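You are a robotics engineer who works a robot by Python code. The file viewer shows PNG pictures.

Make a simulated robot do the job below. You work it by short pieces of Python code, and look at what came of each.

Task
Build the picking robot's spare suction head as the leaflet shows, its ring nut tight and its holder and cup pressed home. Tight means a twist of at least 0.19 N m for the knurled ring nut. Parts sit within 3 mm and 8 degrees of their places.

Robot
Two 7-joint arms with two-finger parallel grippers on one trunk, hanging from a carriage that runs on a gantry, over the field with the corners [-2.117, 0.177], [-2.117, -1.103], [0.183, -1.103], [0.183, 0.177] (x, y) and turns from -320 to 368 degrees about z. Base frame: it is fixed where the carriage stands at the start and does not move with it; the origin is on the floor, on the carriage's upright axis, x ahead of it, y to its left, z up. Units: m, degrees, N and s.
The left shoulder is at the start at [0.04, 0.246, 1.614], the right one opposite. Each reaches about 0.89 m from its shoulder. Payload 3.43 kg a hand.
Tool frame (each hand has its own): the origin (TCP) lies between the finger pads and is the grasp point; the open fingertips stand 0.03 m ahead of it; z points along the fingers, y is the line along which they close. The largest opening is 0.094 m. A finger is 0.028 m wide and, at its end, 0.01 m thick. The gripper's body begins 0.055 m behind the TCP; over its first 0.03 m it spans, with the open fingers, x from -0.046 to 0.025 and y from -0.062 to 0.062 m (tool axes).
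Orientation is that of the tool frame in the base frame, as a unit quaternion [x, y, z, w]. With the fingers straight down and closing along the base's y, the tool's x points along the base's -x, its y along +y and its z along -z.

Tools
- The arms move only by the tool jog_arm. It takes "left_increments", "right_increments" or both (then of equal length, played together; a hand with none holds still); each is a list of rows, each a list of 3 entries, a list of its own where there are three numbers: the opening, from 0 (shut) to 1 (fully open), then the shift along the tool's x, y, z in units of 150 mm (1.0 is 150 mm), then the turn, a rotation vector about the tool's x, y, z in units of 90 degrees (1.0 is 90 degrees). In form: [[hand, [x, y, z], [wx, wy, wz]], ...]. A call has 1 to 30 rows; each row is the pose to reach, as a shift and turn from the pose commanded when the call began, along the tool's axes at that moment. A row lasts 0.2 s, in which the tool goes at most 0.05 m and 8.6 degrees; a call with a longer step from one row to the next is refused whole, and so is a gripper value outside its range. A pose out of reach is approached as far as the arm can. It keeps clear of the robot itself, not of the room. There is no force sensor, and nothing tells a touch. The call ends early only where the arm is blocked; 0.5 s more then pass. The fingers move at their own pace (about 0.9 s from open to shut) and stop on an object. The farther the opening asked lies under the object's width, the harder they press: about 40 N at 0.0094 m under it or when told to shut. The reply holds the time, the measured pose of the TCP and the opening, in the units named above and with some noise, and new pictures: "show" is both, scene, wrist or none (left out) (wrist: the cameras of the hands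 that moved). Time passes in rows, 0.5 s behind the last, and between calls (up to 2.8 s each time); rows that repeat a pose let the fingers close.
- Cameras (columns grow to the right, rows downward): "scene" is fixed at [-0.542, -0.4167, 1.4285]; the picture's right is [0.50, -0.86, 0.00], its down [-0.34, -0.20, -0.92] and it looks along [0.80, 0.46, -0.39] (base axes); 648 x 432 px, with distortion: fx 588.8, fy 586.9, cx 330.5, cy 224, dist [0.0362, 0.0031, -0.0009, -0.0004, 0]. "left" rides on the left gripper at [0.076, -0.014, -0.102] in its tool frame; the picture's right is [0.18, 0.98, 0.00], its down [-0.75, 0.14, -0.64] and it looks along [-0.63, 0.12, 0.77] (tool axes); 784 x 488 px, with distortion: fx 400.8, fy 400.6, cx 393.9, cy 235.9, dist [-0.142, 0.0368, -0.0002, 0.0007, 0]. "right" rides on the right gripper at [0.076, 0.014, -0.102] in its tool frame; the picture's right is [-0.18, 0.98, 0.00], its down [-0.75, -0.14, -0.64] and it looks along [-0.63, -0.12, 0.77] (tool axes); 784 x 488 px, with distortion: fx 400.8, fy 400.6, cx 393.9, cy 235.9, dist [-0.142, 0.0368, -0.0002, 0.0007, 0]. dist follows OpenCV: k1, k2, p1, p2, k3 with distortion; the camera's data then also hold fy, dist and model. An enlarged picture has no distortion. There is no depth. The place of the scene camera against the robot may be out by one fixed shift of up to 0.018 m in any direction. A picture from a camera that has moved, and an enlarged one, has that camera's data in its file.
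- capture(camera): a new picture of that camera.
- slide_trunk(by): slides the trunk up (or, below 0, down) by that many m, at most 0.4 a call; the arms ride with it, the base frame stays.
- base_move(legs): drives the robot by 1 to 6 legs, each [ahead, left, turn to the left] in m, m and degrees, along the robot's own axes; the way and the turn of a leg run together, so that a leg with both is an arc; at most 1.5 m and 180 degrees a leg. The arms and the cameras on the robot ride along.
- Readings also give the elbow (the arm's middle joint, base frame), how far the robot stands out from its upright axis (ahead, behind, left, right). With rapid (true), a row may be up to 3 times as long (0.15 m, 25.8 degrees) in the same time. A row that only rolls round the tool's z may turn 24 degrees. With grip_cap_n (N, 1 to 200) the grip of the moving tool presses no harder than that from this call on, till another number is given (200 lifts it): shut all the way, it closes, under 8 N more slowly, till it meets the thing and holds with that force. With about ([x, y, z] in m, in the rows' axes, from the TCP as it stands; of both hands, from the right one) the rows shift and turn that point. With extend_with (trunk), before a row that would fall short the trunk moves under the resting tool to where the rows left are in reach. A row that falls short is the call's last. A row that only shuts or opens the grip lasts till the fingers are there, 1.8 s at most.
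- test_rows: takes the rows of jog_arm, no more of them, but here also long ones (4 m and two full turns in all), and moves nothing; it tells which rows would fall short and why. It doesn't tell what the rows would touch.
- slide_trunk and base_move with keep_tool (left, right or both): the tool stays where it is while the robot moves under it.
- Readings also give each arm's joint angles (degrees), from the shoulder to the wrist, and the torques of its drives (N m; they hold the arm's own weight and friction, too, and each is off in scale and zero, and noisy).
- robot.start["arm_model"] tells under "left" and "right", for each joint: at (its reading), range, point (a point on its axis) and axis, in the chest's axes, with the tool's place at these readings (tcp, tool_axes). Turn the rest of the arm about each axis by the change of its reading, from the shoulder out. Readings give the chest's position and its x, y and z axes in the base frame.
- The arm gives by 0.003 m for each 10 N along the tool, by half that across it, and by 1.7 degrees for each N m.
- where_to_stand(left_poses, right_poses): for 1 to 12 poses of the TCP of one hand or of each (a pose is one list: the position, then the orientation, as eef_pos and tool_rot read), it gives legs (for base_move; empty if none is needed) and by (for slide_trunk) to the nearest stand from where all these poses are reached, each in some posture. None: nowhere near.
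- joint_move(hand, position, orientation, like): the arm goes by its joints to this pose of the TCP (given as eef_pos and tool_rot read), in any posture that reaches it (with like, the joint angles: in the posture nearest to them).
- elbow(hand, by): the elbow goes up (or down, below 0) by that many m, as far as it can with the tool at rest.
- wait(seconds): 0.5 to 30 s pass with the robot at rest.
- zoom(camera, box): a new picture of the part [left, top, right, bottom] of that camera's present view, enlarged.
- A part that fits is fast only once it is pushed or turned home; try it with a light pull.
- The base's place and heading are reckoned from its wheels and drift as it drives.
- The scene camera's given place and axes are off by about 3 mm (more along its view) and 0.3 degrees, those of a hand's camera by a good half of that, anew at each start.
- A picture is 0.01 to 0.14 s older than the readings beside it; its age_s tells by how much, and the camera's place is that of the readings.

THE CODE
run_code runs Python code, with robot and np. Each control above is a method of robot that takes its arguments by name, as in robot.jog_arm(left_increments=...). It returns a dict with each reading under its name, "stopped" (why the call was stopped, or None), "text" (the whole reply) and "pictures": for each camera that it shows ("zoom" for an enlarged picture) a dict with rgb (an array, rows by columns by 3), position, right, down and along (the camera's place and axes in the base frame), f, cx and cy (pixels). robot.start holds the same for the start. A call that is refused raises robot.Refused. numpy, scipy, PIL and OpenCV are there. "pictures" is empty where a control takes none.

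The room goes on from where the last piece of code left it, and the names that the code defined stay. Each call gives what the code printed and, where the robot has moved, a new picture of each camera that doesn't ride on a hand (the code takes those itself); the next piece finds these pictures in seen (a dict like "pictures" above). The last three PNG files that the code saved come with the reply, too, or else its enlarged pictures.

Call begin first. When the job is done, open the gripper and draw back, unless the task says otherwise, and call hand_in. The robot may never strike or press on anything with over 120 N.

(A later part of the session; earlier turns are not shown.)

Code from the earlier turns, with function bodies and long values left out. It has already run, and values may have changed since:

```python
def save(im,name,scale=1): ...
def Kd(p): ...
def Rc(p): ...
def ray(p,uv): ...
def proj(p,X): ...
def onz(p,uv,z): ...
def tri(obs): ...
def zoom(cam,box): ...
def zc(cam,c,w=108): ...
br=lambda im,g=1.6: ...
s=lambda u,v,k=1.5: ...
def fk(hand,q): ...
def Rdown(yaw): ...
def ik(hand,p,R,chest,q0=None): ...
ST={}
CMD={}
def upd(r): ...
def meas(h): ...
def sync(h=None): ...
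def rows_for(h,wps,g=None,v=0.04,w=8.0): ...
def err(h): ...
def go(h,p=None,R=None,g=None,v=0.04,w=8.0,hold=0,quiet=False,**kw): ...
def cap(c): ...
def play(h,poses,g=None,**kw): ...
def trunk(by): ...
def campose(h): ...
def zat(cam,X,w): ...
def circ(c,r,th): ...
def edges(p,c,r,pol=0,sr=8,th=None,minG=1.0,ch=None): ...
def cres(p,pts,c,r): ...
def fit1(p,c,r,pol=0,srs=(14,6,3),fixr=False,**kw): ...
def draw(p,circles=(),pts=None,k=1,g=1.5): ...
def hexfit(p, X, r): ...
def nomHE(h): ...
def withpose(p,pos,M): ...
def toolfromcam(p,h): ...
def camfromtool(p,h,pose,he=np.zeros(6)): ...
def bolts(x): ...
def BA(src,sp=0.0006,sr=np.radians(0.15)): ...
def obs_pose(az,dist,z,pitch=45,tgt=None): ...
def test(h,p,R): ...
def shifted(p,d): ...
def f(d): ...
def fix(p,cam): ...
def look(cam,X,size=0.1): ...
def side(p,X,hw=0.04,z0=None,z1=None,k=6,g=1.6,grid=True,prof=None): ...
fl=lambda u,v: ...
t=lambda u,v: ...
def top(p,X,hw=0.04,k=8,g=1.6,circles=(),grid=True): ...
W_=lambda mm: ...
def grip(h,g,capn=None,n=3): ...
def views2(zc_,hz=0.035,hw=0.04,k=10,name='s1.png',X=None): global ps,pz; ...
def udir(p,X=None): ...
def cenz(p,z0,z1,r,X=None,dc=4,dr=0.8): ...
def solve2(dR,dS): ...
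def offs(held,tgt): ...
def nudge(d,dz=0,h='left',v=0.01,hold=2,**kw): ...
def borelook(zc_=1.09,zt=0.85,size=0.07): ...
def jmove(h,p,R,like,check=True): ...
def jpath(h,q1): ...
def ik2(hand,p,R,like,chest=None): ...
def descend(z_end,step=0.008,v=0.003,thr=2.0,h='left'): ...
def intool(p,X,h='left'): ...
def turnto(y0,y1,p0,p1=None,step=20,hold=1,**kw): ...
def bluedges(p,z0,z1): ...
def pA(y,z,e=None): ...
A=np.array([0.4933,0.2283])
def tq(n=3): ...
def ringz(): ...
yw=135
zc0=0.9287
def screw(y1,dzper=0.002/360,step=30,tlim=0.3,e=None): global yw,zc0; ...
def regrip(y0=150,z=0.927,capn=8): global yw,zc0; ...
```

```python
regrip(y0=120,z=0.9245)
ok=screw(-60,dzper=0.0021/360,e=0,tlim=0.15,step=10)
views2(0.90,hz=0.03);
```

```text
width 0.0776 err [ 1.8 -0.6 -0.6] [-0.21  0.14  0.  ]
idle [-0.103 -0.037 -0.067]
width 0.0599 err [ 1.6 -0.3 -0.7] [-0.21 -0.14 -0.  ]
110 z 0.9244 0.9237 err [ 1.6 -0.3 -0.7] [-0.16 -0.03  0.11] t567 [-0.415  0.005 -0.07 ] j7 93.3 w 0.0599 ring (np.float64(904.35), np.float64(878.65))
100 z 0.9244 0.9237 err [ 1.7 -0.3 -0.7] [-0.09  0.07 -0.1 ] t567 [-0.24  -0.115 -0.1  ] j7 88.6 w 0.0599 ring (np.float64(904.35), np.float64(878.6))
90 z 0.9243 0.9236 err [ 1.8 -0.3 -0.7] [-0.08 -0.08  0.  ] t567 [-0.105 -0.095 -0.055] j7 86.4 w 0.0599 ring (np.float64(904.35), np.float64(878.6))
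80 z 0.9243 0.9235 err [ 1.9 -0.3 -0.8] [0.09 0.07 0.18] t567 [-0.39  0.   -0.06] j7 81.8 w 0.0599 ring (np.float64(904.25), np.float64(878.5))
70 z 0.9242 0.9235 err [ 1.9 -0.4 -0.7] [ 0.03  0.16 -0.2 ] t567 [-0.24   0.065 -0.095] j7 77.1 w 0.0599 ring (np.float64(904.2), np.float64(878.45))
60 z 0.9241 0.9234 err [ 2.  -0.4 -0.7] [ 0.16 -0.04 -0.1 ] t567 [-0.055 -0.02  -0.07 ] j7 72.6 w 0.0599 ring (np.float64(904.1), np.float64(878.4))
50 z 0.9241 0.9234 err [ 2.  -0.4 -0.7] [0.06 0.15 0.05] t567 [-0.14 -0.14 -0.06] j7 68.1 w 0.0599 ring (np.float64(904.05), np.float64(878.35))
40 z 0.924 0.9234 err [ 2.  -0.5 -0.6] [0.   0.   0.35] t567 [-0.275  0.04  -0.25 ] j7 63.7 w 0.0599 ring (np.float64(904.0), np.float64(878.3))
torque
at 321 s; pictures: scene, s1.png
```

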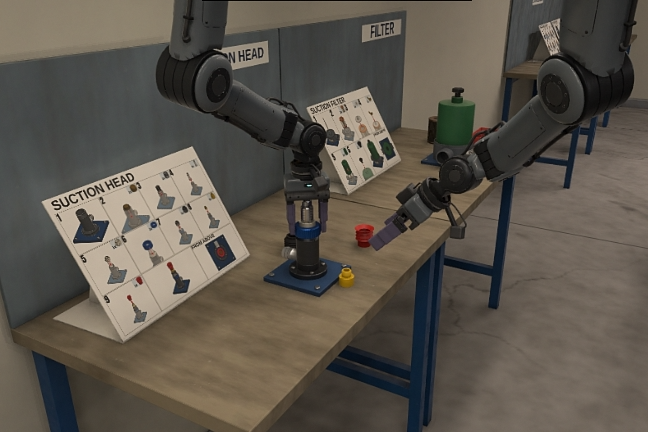

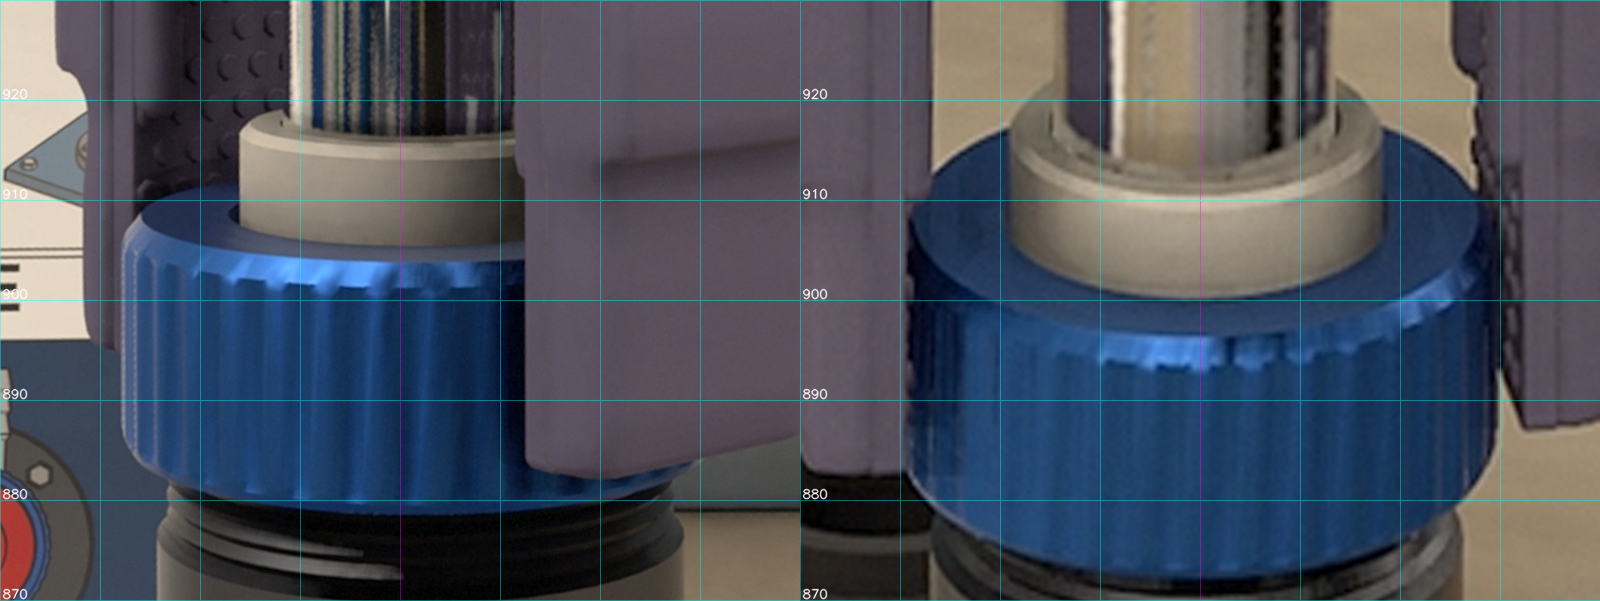

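```python
print(tq(4)[4:])
grip('left',0,14,n=4);print(tq(3)[4:])
for i in range(10):
    y=yw-2;turnto(yw,y,CMD['left'][0],hold=2);yw=y
    T=tq(3);print(y,T[4:].round(3),err('left')[1],ST['left_joint angles'][6],ST['left_grip_width'])
    if T[6]<-0.42:break
```

```text
[-0.1425 -0.025  -0.1625]
width 0.0596 err [ 2.  -0.5 -0.7] [0.   0.   0.24]
[ 0.10333333 -0.13       -0.00333333]
38 [-0.257  0.033 -0.233] [-0.11 -0.04  0.28] 62.8 0.0596
36 [-0.42  0.07 -0.28] [0.11 0.04 0.36] 61.9 0.0596
34 [-0.14  -0.163 -0.243] [-0.11 -0.03  0.44] 61.0 0.0596
32 [-0.36  -0.067 -0.32 ] [-0.14  0.08  0.41] 60.1 0.0596
30 [-0.14  -0.157 -0.27 ] [0.11 0.03 0.27] 60.8 0.0595
28 [-0.42   0.023 -0.37 ] [-0.11 -0.03  0.38] 59.9 0.0596
26 [-0.407  0.02  -0.397] [-0.11 -0.03  0.49] 58.9 0.0596
24 [-0.397 -0.133 -0.42 ] [-0.11 -0.02  0.37] 58.0 0.0596
22 [-0.54  0.07 -0.43] [-0.13  0.09  0.37] 57.1 0.0595
at 340 s; pictures: scene
```

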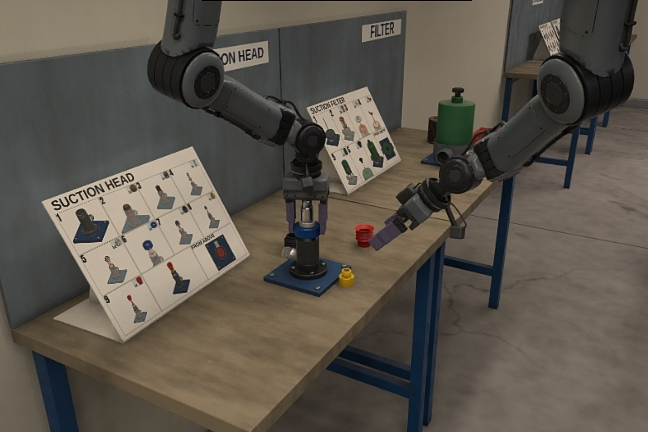

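```python
grip('left',W_(80),n=4)
print(tq(3)[4:])
go('left',pA(yw,1.02,0),yw,v=0.02)
im1=views2(0.925,hz=0.05,k=7,name='s2.png')
BT=np.array([0.598,0.337,0.8157])
ch=np.array(ST['chest position'])
for dz in (0.08,0.12):
  for y in (0,20,60):
    print(dz,y,ik2('left',np.array([BT[0],BT[1],0.826]),y,[5,10,10,60,-10,-60,10],ch-[0,0,dz]))
```

```text
width 0.0795 err [ 2.1 -0.5 -0.7] [-0.09 -0.13 -0.21]
[-0.06666667 -0.04333333 -0.05666667]
left [0.4937 0.2268 1.0195] err [ 0.4 -1.5 -0.5] [-0.09 -0.13 -0.21] w 0.0795 q [-14.1, 2.9, 15.5, 97.4, -51.1, -81.5, 58.2]
0.08 0 (array([ 11.8,  12.6,  12.5,  46.9, -19.2, -59.9,   1.7]), 0.1, array([0.31, 0.25, 1.22]))
0.08 20 (array([ 11.7,   9.5,  17.1,  48. , -11.4, -61.6,  11.3]), 0.1, array([0.31, 0.24, 1.21]))
0.08 60 (array([ 13.5,   3.9,  25.1,  48.5,   4.9, -62.3,  30.4]), 0.1, array([0.32, 0.21, 1.21]))
0.12 0 (array([  7.5,  10.8,  16.8,  60. , -22.7, -68.8,   3. ]), 0.1, array([0.29, 0.24, 1.17]))
0.12 20 (array([  7.6,   7.5,  19.9,  61.1, -13. , -70.3,  11.5]), 0.1, array([0.29, 0.23, 1.16]))
0.12 60 (array([  9.4,   2. ,  24.6,  61.6,   6.4, -70.9,  29.4]), 0.0, array([0.3 , 0.2 , 1.16]))
at 344 s; pictures: scene, s2.png
```

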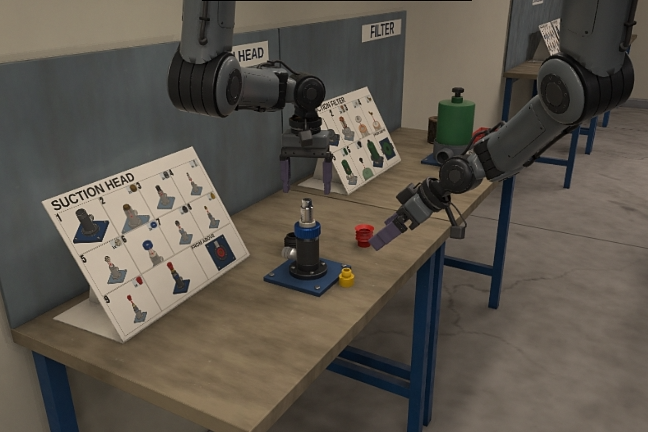

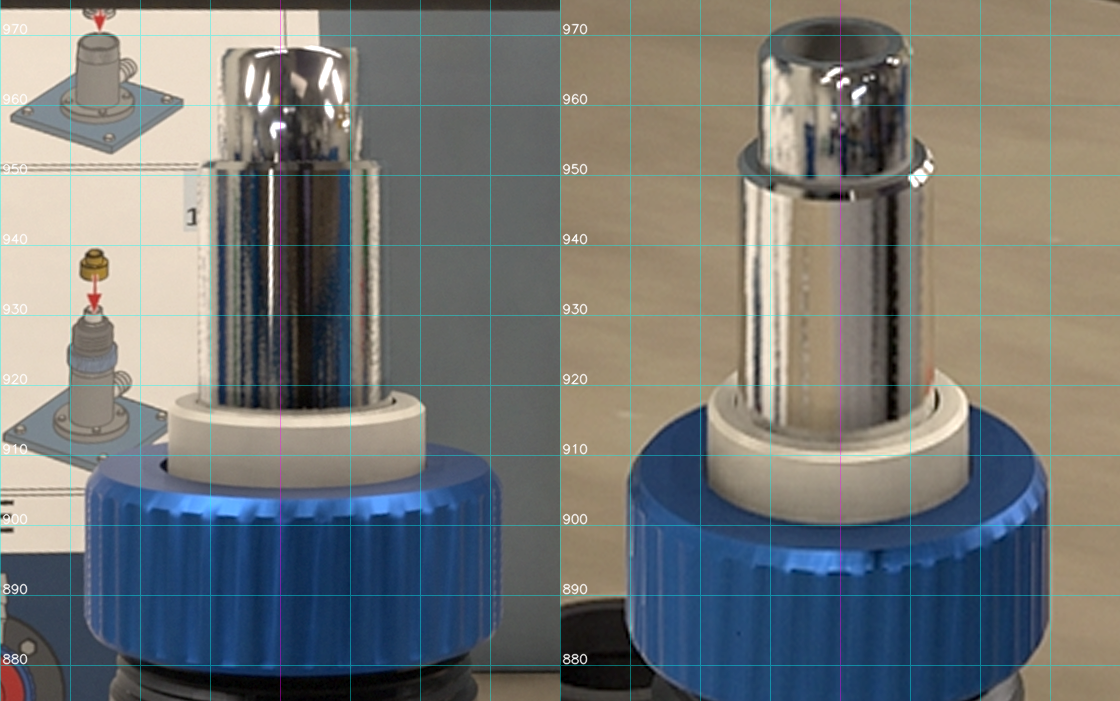

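```python
pO,RO=obs_pose(90,0.3,1.01)
go('right',pO+[0,-0.10,0.04],RO)
go('left',[0.55,0.28,1.03],10,g=W_(72))
go('left',[BT[0]-0.003,BT[1],0.98],0)
trunk(-0.09)
go('left',[BT[0]-0.003,BT[1],0.875],0,hold=2)
pl=look('left',BT,0.08)
c2_,r2_,pts,fr=fit1(pl,BT,0.0145,pol=1,srs=(20,8,3),minG=0.4);print(c2_,r2_,fr)
pz=look('right',BT-[0,0,0.015],0.08)
save(np.hstack([top(pl,BT,circles=[(c2_,r2_)],g=2.2),side(pz,BT,0.04,0.76,0.84,k=8,g=2)]),'s1.png')
```

```text
right [ 0.4903 -0.0453  1.0305] err [-1.   0.5 -1.1] [-0.27  0.07 -0.21] w 0.094 q [11.3, 19.0, -45.5, 80.6, -55.4, -19.3, 0.8]
left [0.5496 0.2805 1.0298] err [-0.4  0.5 -0.2] [-0.36  0.2  -0.13] w 0.0735 q [-2.2, 4.8, 23.1, 86.8, -59.7, -83.8, 46.4]
left [0.5936 0.3358 0.9791] err [-1.4 -1.2 -0.9] [0.11 0.23 0.11] w 0.0766 q [7.0, 19.6, 9.2, 63.8, -50.3, -66.5, 36.0]
chest [0.175, -0.0749, 1.5222] (array([-1.6, -1.5, -1.8]), array([0.11, 0.11, 0.11])) (array([ 0.3, -0.9, -0.8]), array([-0.13,  0.22, -0.15]))
left [0.5941 0.3368 0.8738] err [-0.9 -0.2 -1.2] [0.11 0.23 0.11] w 0.0767 q [7.9, 20.3, 6.3, 60.3, -46.6, -63.5, 34.0]
[0.59874235 0.3352763  0.8157    ] 0.01675879321790833 0.4
at 352 s; pictures: scene, s1.png
```

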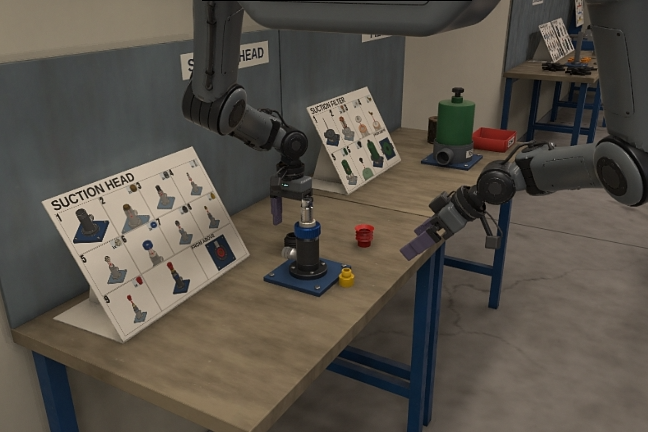

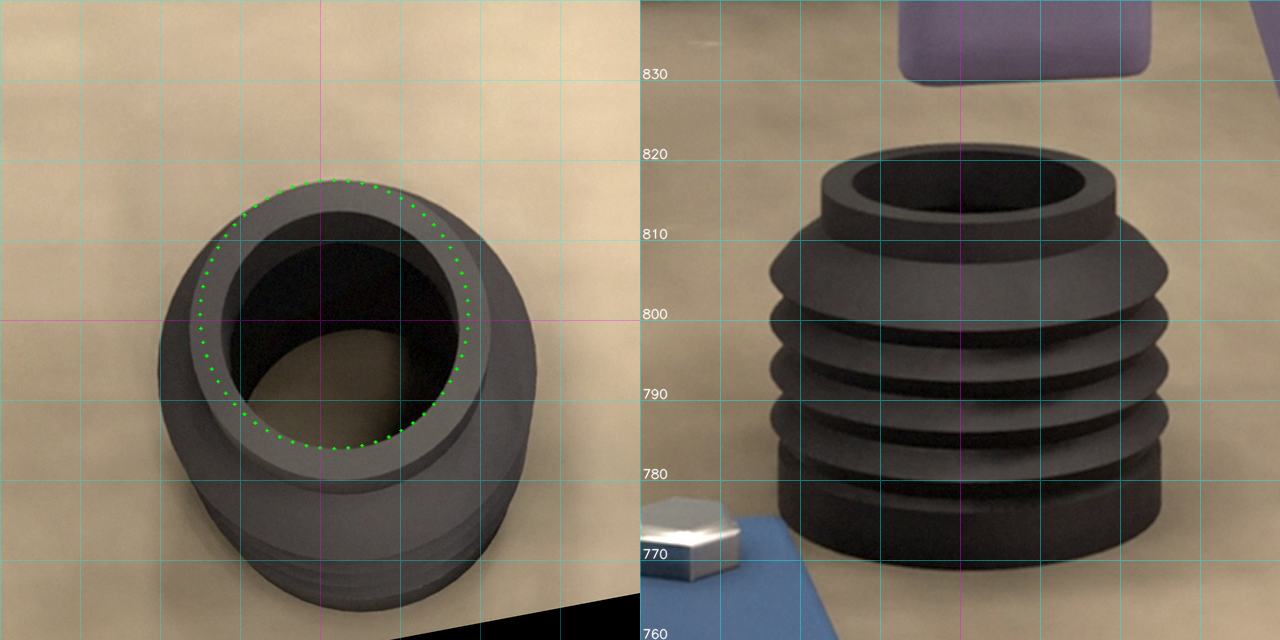

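```python
BT=np.array([0.5962,0.3345,0.817])
go('left',[BT[0]+0.001,BT[1]+0.0005,0.86],0,hold=0)
go('left',[BT[0]+0.001,BT[1]+0.0005,0.821],0,v=0.012,hold=2)
pl=look('left',BT,0.08)
c2_,r2_,pts,fr=fit1(pl,BT,0.0148,pol=1,srs=(14,8,3),minG=0.4);print(c2_,r2_,fr,intool(pl,c2_))
pz=look('right',BT-[0,0,0.015],0.08)
save(np.hstack([top(pl,BT,circles=[(c2_,r2_)],g=2.2),side(pz,BT,0.04,0.76,0.84,k=8,g=2)]),'s1.png')
```

```text
left [0.5969 0.3347 0.8593] err [-0.3 -0.3 -0.7] [0.11 0.23 0.11] w 0.0767 q [9.4, 20.5, 3.7, 56.2, -43.1, -60.9, 31.9]
left [0.5976 0.3354 0.8193] err [ 0.4  0.4 -1.7] [ 0.34 -0.11  0.34] w 0.0742 q [13.1, 20.3, -1.9, 45.2, -34.6, -53.1, 26.3]
[0.59849745 0.33460989 0.817     ] 0.01483594632594375 0.93 [-1.383185    0.23670738  2.82830712]
at 354 s; pictures: scene, s1.png
```

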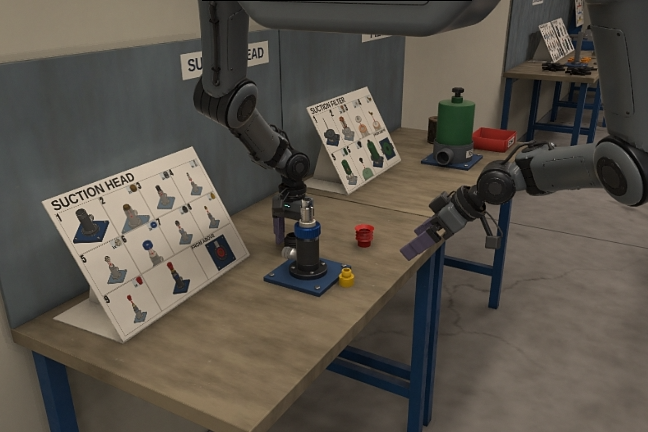

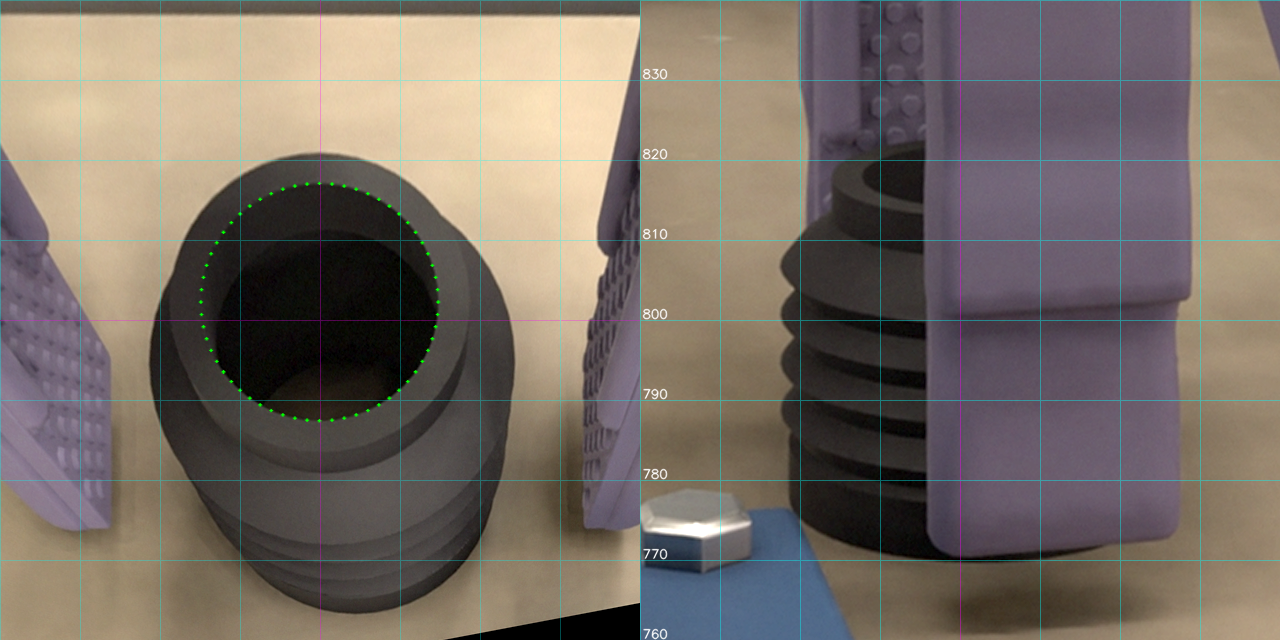

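```python
nudge([0.0004,0],0,quiet=True)
grip('left',0,15,n=7)
go('left',[BT[0],BT[1],0.92],v=0.025)
trunk(0.09)
go('left',[0.56,0.30,1.04],0,v=0.025)
go('left',[A[0]+0.0003,A[1],1.04],0,v=0.02)
go('right',pO,RO)
go('left',[A[0]+0.0003,A[1],1.018],0,v=0.01,hold=2)
views2(0.97,hz=0.035);
```

```text
width 0.0478 err [-0.7 -0.7 -1.7] [ 0.    0.11 -0.23]
left [0.5955 0.3335 0.9183] err [-0.7 -1.  -1.7] [ 0.    0.11 -0.11] w 0.0478 q [6.6, 17.3, 14.9, 69.3, -58.2, -72.5, 39.4]
chest [0.1755, -0.0733, 1.6109] (array([-0.4, -2.6, -3. ]), array([-0.  , -0.11,  0.23])) (array([ 0.6, -0.8, -1.8]), array([-0.13,  0.22, -0.15]))
left [0.5583 0.2978 1.0376] err [-1.7 -2.2 -2.4] [0.23 0.11 0.11] w 0.0478 q [1.5, 7.6, 25.0, 83.4, -71.9, -83.7, 46.6]
left [0.4926 0.227  1.0381] err [-1.  -1.3 -1.9] [0.23 0.   0.23] w 0.0478 q [-11.7, 0.8, 19.9, 99.0, -67.5, -85.1, 48.3]
right [0.4901 0.052  0.9892] err [-1.2 -2.2 -2.4] [-0.1   0.2  -0.07] w 0.094 q [15.8, 4.2, -51.7, 60.9, -46.0, -19.1, -6.7]
left [0.4928 0.2274 1.016 ] err [-0.8 -0.9 -2. ] [0.23 0.   0.23] w 0.0478 q [-12.9, 7.6, 12.3, 95.5, -60.4, -78.7, 49.7]
at 368 s; pictures: scene, s1.png
```

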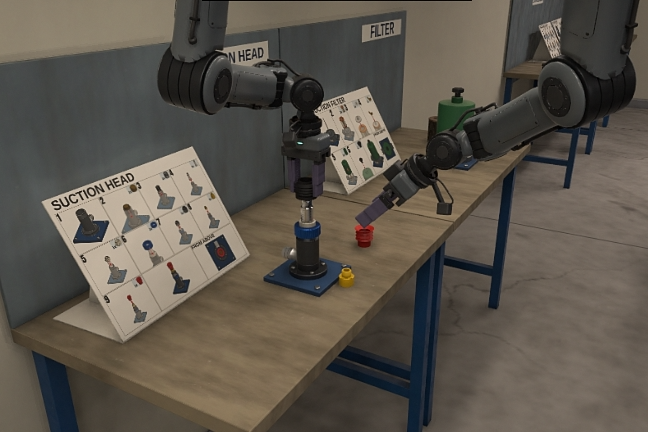

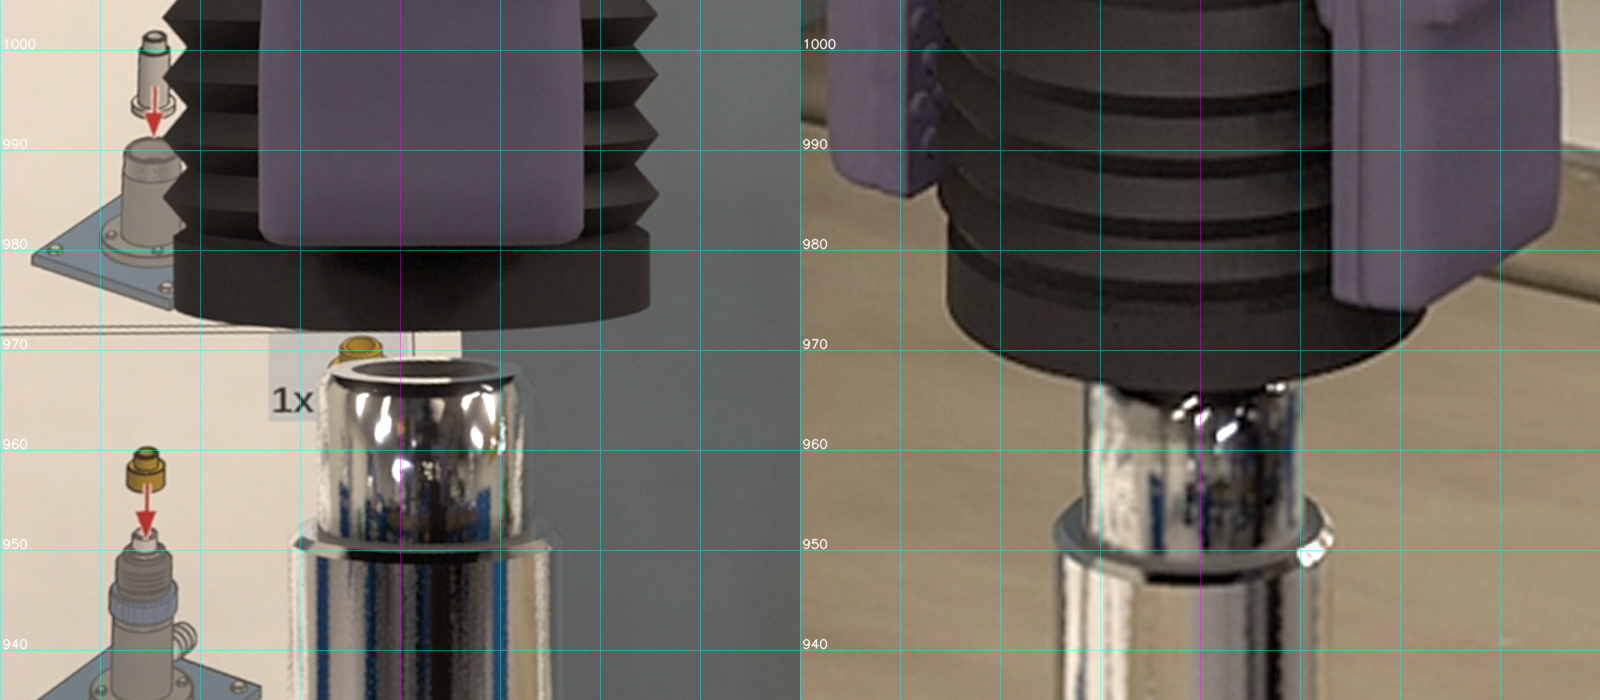

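```python
nudge([0.0015,0.0003],-0.002,v=0.004,hold=0)
descend(0.9655,step=0.017,v=0.005,thr=0.7)
views2(0.92,hz=0.03);
```

```text
left [0.4932 0.2265 1.0134] err [-1.9 -2.1 -2.6] [0.23 0.   0.23] w 0.0478 q [-12.7, 8.2, 11.6, 95.0, -59.7, -78.2, 49.7]
left [0.4942 0.2276 0.997 ] err [-0.9 -1.  -2. ] [0. 0. 0.] w 0.0478 q [-12.7, 11.6, 7.4, 92.2, -54.8, -74.2, 48.9]
left [0.493  0.2268 0.9797] err [-2.1 -1.8 -2.3] [ 0.    0.   -0.11] w 0.0478 q [-12.5, 14.2, 3.3, 89.3, -49.8, -70.8, 47.9]
left [0.4942 0.2256 0.9632] err [-0.9 -3.  -2.3] [ 0.    0.11 -0.  ] w 0.0478 q [-11.7, 16.0, 0.1, 86.1, -45.6, -67.8, 46.6]
at 372 s; pictures: scene, s1.png
```

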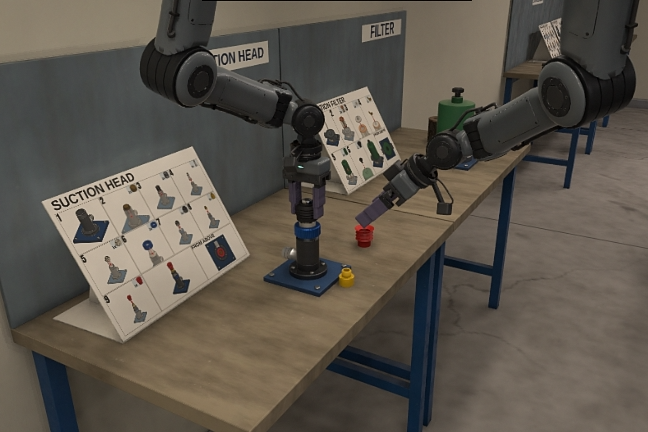

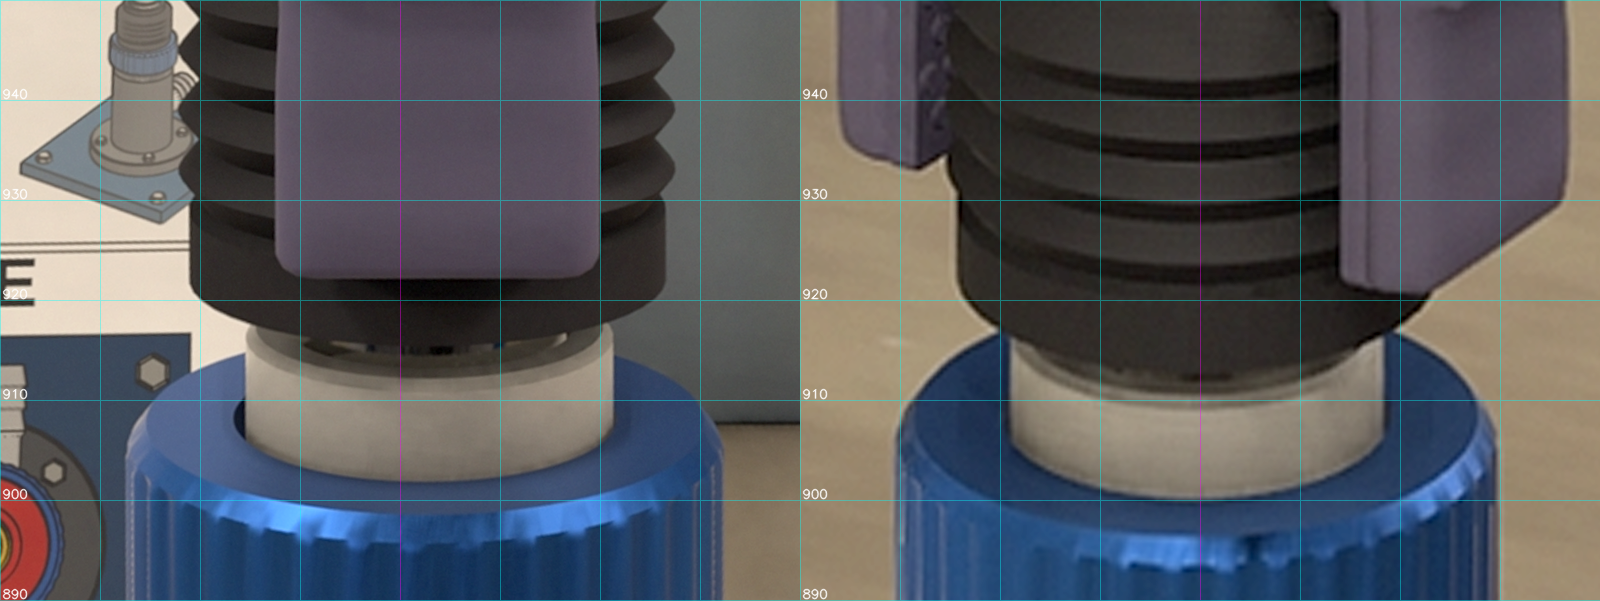

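```python
descend(0.9495,step=0.004,v=0.002,thr=0.0)
views2(0.925,hz=0.035);
```

```text
left [0.4939 0.2276 0.959 ] err [-1.2 -1.  -2.5] [ 0.    0.23 -0.  ] w 0.0478 q [-11.5, 16.3, -0.6, 85.3, -44.7, -67.2, 46.2]
left [0.4936 0.2276 0.9554] err [-1.5 -1.  -2.1] [0.11 0.23 0.  ] w 0.0479 q [-11.3, 16.6, -1.4, 84.5, -43.7, -66.5, 45.9]
left [0.4938 0.2266 0.9518] err [-1.3 -2.  -1.7] [ 0.    0.23 -0.  ] w 0.0479 q [-11.0, 16.9, -2.0, 83.6, -42.8, -65.8, 45.6]
left [0.4942 0.228  0.9485] err [-0.9 -0.6 -1. ] [ 0.    0.23 -0.  ] w 0.0479 q [-10.8, 17.0, -2.4, 83.1, -42.4, -65.4, 45.4]
at 376 s; pictures: scene, s1.png
```

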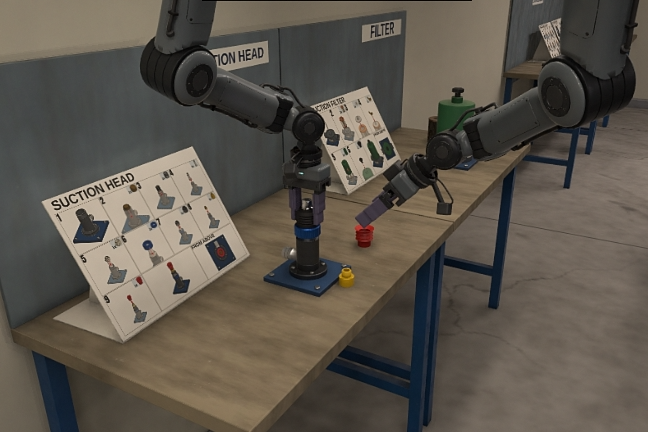

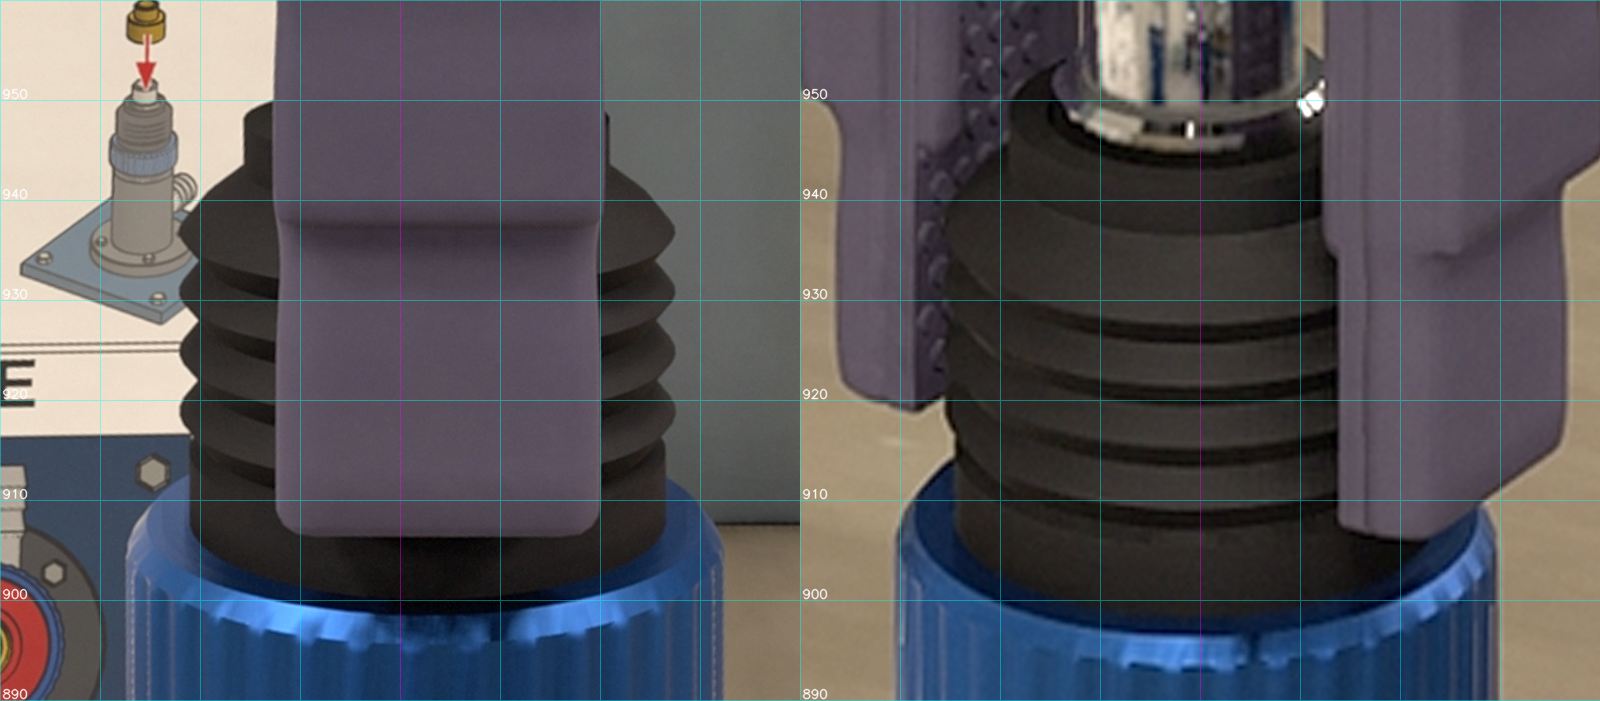

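```python
INS=CMD['left'][0].copy()
nudge([0,0],0.0012,quiet=True,hold=0)
grip('left',W_(70),n=4)
go('left',[INS[0],INS[1],1.025],v=0.02)
im1=views2(0.935,hz=0.045,k=7,name='s2.png')
go('right',pO+[0,-0.2,0.0],RO)
YL=np.array([0.502,0.1303,0.813])
go('left',[YL[0],YL[1]-0.01,1.025],45,g=W_(50))
go('left',[YL[0],YL[1]-0.01,1.0],90)
go('left',[YL[0],YL[1]-0.008,0.93],90,v=0.02,hold=1)
save(cap('left')['rgb'],'l.png');save(br(zc('scene',(330,200),200)['rgb']),'s1.png',1.5)
```

```text
width 0.0698 err [-0.8 -0.6 -2.2] [ 0.    0.23 -0.  ]
left [0.4938 0.2273 1.0229] err [-1.3 -1.3 -2.1] [0.11 0.   0.  ] w 0.0698 q [-12.2, 5.2, 15.2, 96.3, -63.1, -80.9, 48.8]
right [ 0.491  -0.1465  0.993 ] err [-0.3 -0.7  1.4] [-0.05  0.15 -0.18] w 0.094 q [10.3, 27.6, -43.7, 75.2, -56.3, -8.2, -6.5]
left [0.5022 0.1187 1.0233] err [ 0.2 -1.6 -1.7] [0.11 0.04 0.28] w 0.0525 q [-14.5, 4.4, -5.8, 99.8, -29.0, -84.2, 80.9]
left [0.5002 0.1204 0.9979] err [-1.8  0.1 -2.1] [ 0.08 -0.24  0.08] w 0.0498 q [-15.3, 3.5, -10.0, 96.3, -4.1, -80.4, 104.6]
left [0.5    0.1216 0.9285] err [-2.  -0.7 -1.5] [ 0.08 -0.24  0.08] w 0.0498 q [-11.1, 4.0, -11.2, 81.1, -4.7, -69.2, 106.1]
at 386 s; pictures: scene, s2.png, l.png, s1.png
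```

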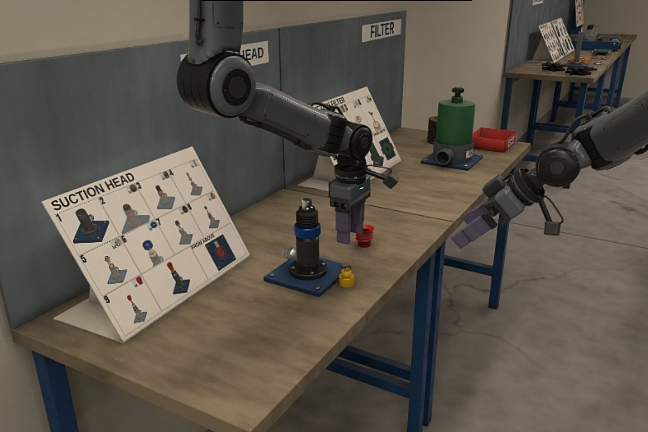

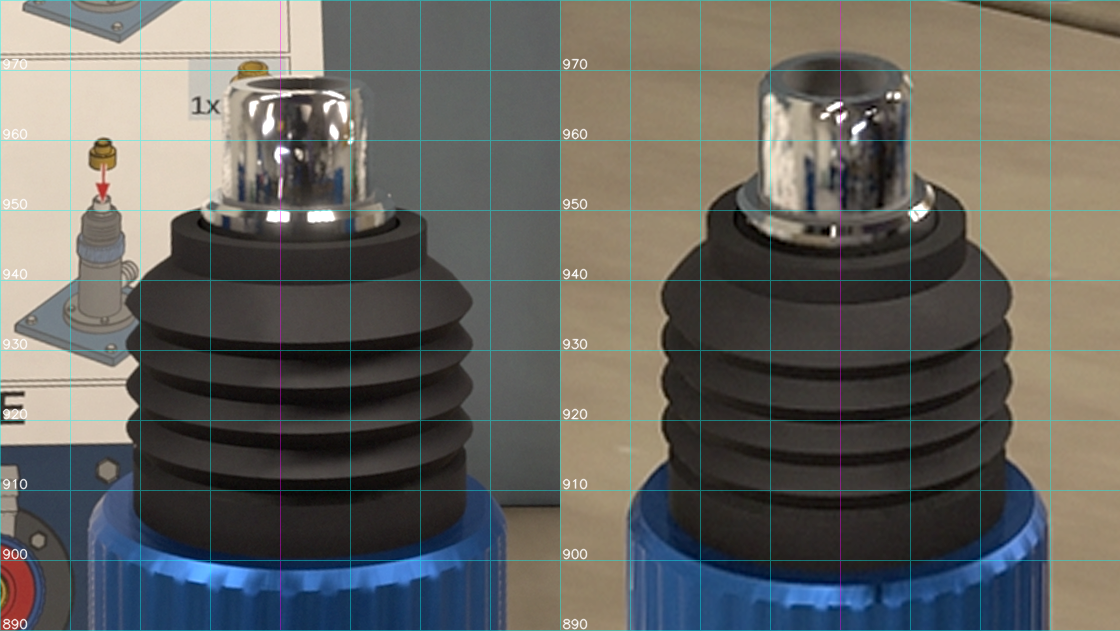

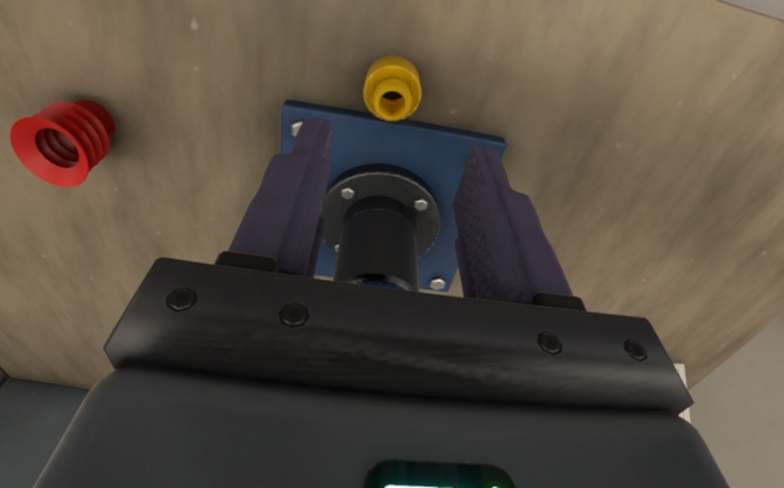

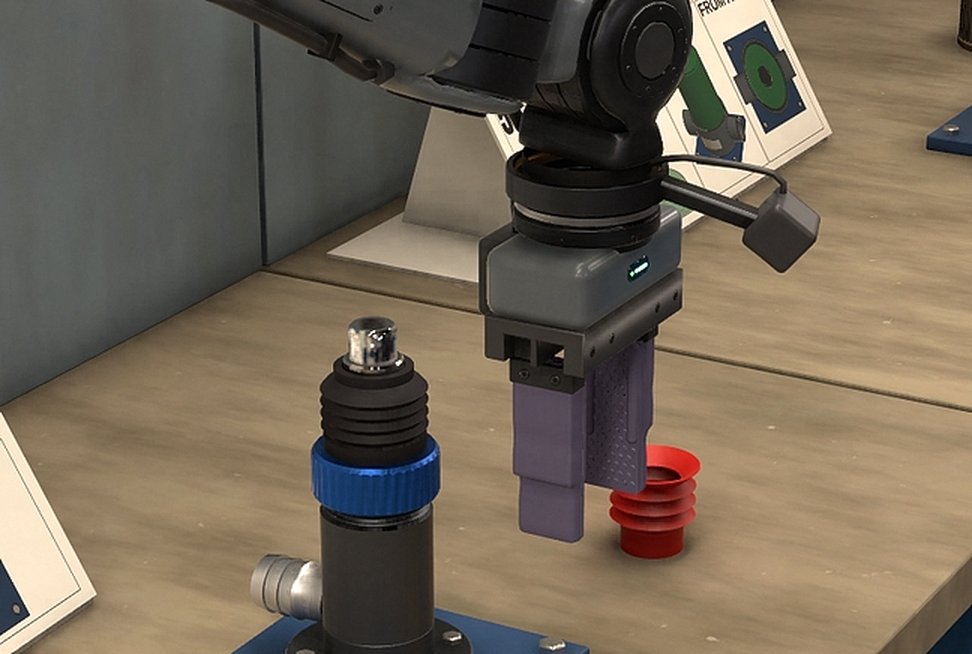

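```python
go('left',[YL[0]+0.001,YL[1]+0.0005,0.865],90,v=0.02,hold=2)
pl=look('left',YL,0.06)
c2_,r2_,pts,fr=fit1(pl,YL,0.0075,pol=1,srs=(20,8,3));print(c2_,r2_,fr,intool(pl,c2_))
ps=look('scene',YL-[0,0,0.01],0.08)
save(np.hstack([top(pl,YL,circles=[(c2_,r2_)],g=1.4),side(ps,YL,0.04,0.76,0.84,k=8)]),'s1.png')
```

```text
left [0.5015 0.1299 0.8637] err [-1.5 -0.9 -1.3] [ 0.08 -0.24  0.08] w 0.0498 q [-4.9, 2.9, -11.1, 63.1, -3.5, -57.5, 104.2]
[0.50059661 0.13101053 0.813     ] 0.007575103370781515 0.34 [-1.62434401  0.71764736 50.99126958]
at 388 s; pictures: scene, s1.png
```

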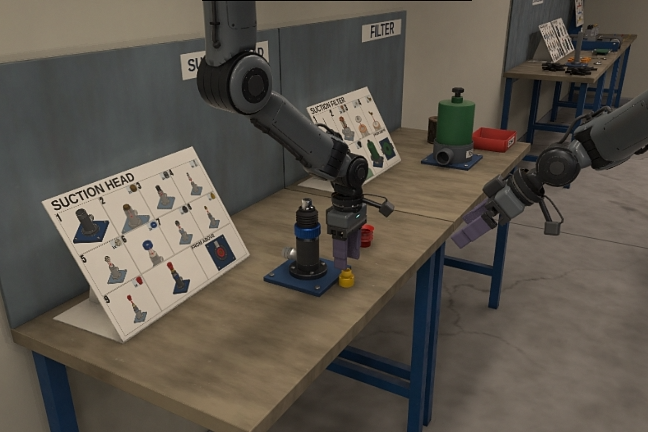

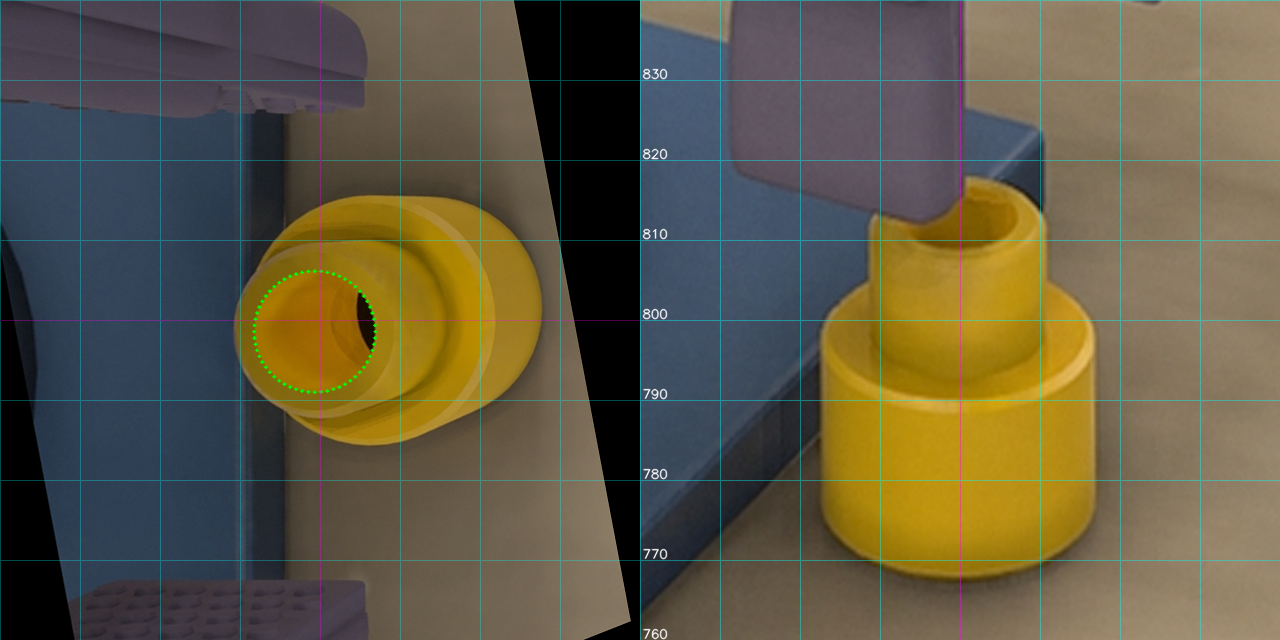

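```python
YL=np.array([0.5008,0.1306,0.8135])
go('left',[YL[0]+0.0014,YL[1]+0.0004,0.8322],90,v=0.01,hold=2)
pl=look('left',YL,0.06)
c2_,r2_,pts,fr=fit1(pl,YL,0.0075,pol=1,srs=(20,8,3));print(c2_,r2_,fr,intool(pl,c2_))
pz=look('right',YL-[0,0,0.01],0.08)
save(np.hstack([top(pl,YL,circles=[(c2_,r2_)],g=1.4),side(pz,YL,0.04,0.76,0.84,k=8)]),'s1.png')
```

```text
left [0.5001 0.1292 0.8301] err [-2.1 -1.8 -2.1] [ 0.08 -0.24  0.08] w 0.0498 q [0.0, 2.5, -12.5, 51.0, -3.7, -50.3, 105.3]
[0.50040131 0.1319749  0.8135    ] 0.008524987691447574 0.5 [-2.05159184 -0.25478357 16.40235299]
at 389 s; pictures: scene, s1.png
```

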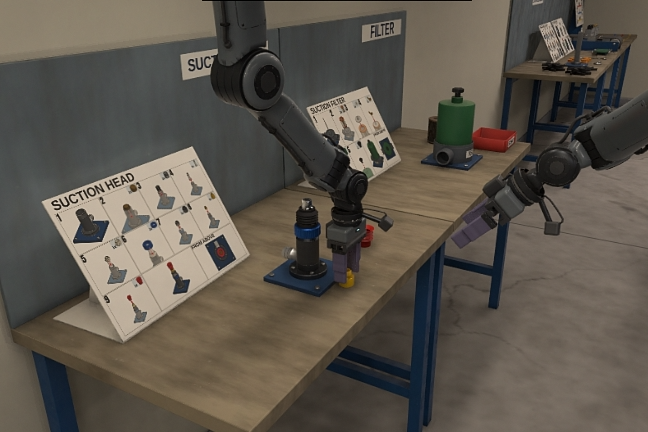

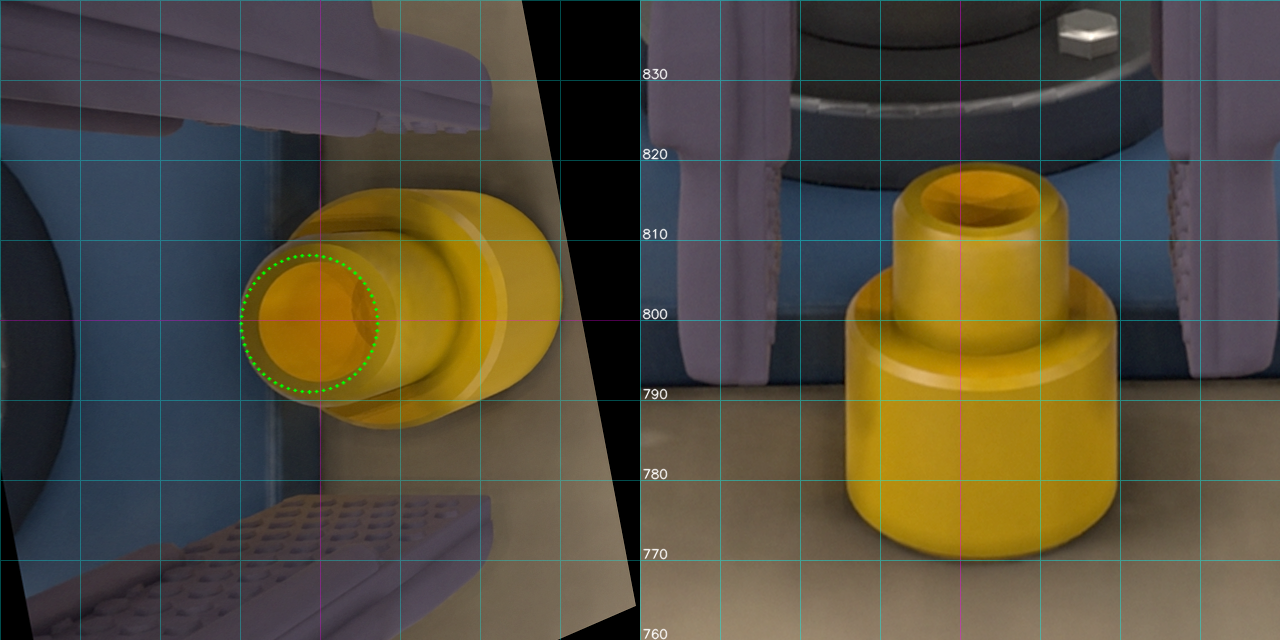

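```python
nudge([0.0002,0.0003],0.0022)
grip('left',0,30,n=7)
go('left',[YL[0],YL[1]-0.003,0.87],v=0.012)
go('left',[YL[0],YL[1]-0.008,1.04],v=0.025)
go('left',[YL[0],YL[1]+0.03,1.045],0,v=0.025)
go('left',[A[0]+0.001,A[1],1.045],0,v=0.02)
go('right',pO,RO)
go('left',[A[0]+0.001,A[1],1.03],0,v=0.01,hold=2)
views2(0.975,hz=0.035);
```

```text
left [0.5015 0.1283 0.8338] err [-0.9 -3.  -0.6] [ 0.08 -0.24  0.08] w 0.0498 q [-0.2, 2.5, -12.4, 51.7, -3.8, -50.7, 105.3]
width 0.0208 err [-0.9 -2.9 -0.6] [ 0.08 -0.24  0.08]
left [0.5    0.126  0.8682] err [-0.8 -1.6 -1.8] [ 0.08 -0.24  0.08] w 0.0208 q [-5.5, 3.2, -11.8, 64.7, -3.8, -58.4, 105.3]
left [0.5007 0.1218 1.0378] err [-0.1 -0.8 -2.2] [ 0.08 -0.24  0.08] w 0.0208 q [-16.9, 3.0, -8.5, 103.9, -6.0, -86.6, 105.0]
left [0.5003 0.1599 1.0434] err [-0.5 -0.7 -1.6] [0.23 0.11 0.  ] w 0.0208 q [-13.4, 0.9, 7.1, 101.5, -54.6, -87.2, 47.8]
left [0.4942 0.2272 1.0431] err [-0.1 -1.1 -1.9] [0.11 0.   0.11] w 0.0208 q [-12.4, -2.0, 21.3, 100.8, -59.8, -87.1, 38.6]
right [0.4904 0.0522 0.9907] err [-0.9 -2.  -0.9] [-0.27  0.07 -0.21] w 0.094 q [16.1, 4.5, -52.7, 61.0, -45.5, -18.6, -6.0]
left [0.4925 0.2274 1.0287] err [-1.8 -0.9 -1.3] [0.11 0.11 0.11] w 0.0208 q [-13.3, 2.0, 17.2, 98.4, -56.8, -83.3, 40.4]
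at 402 s; pictures: scene, s1.png
```

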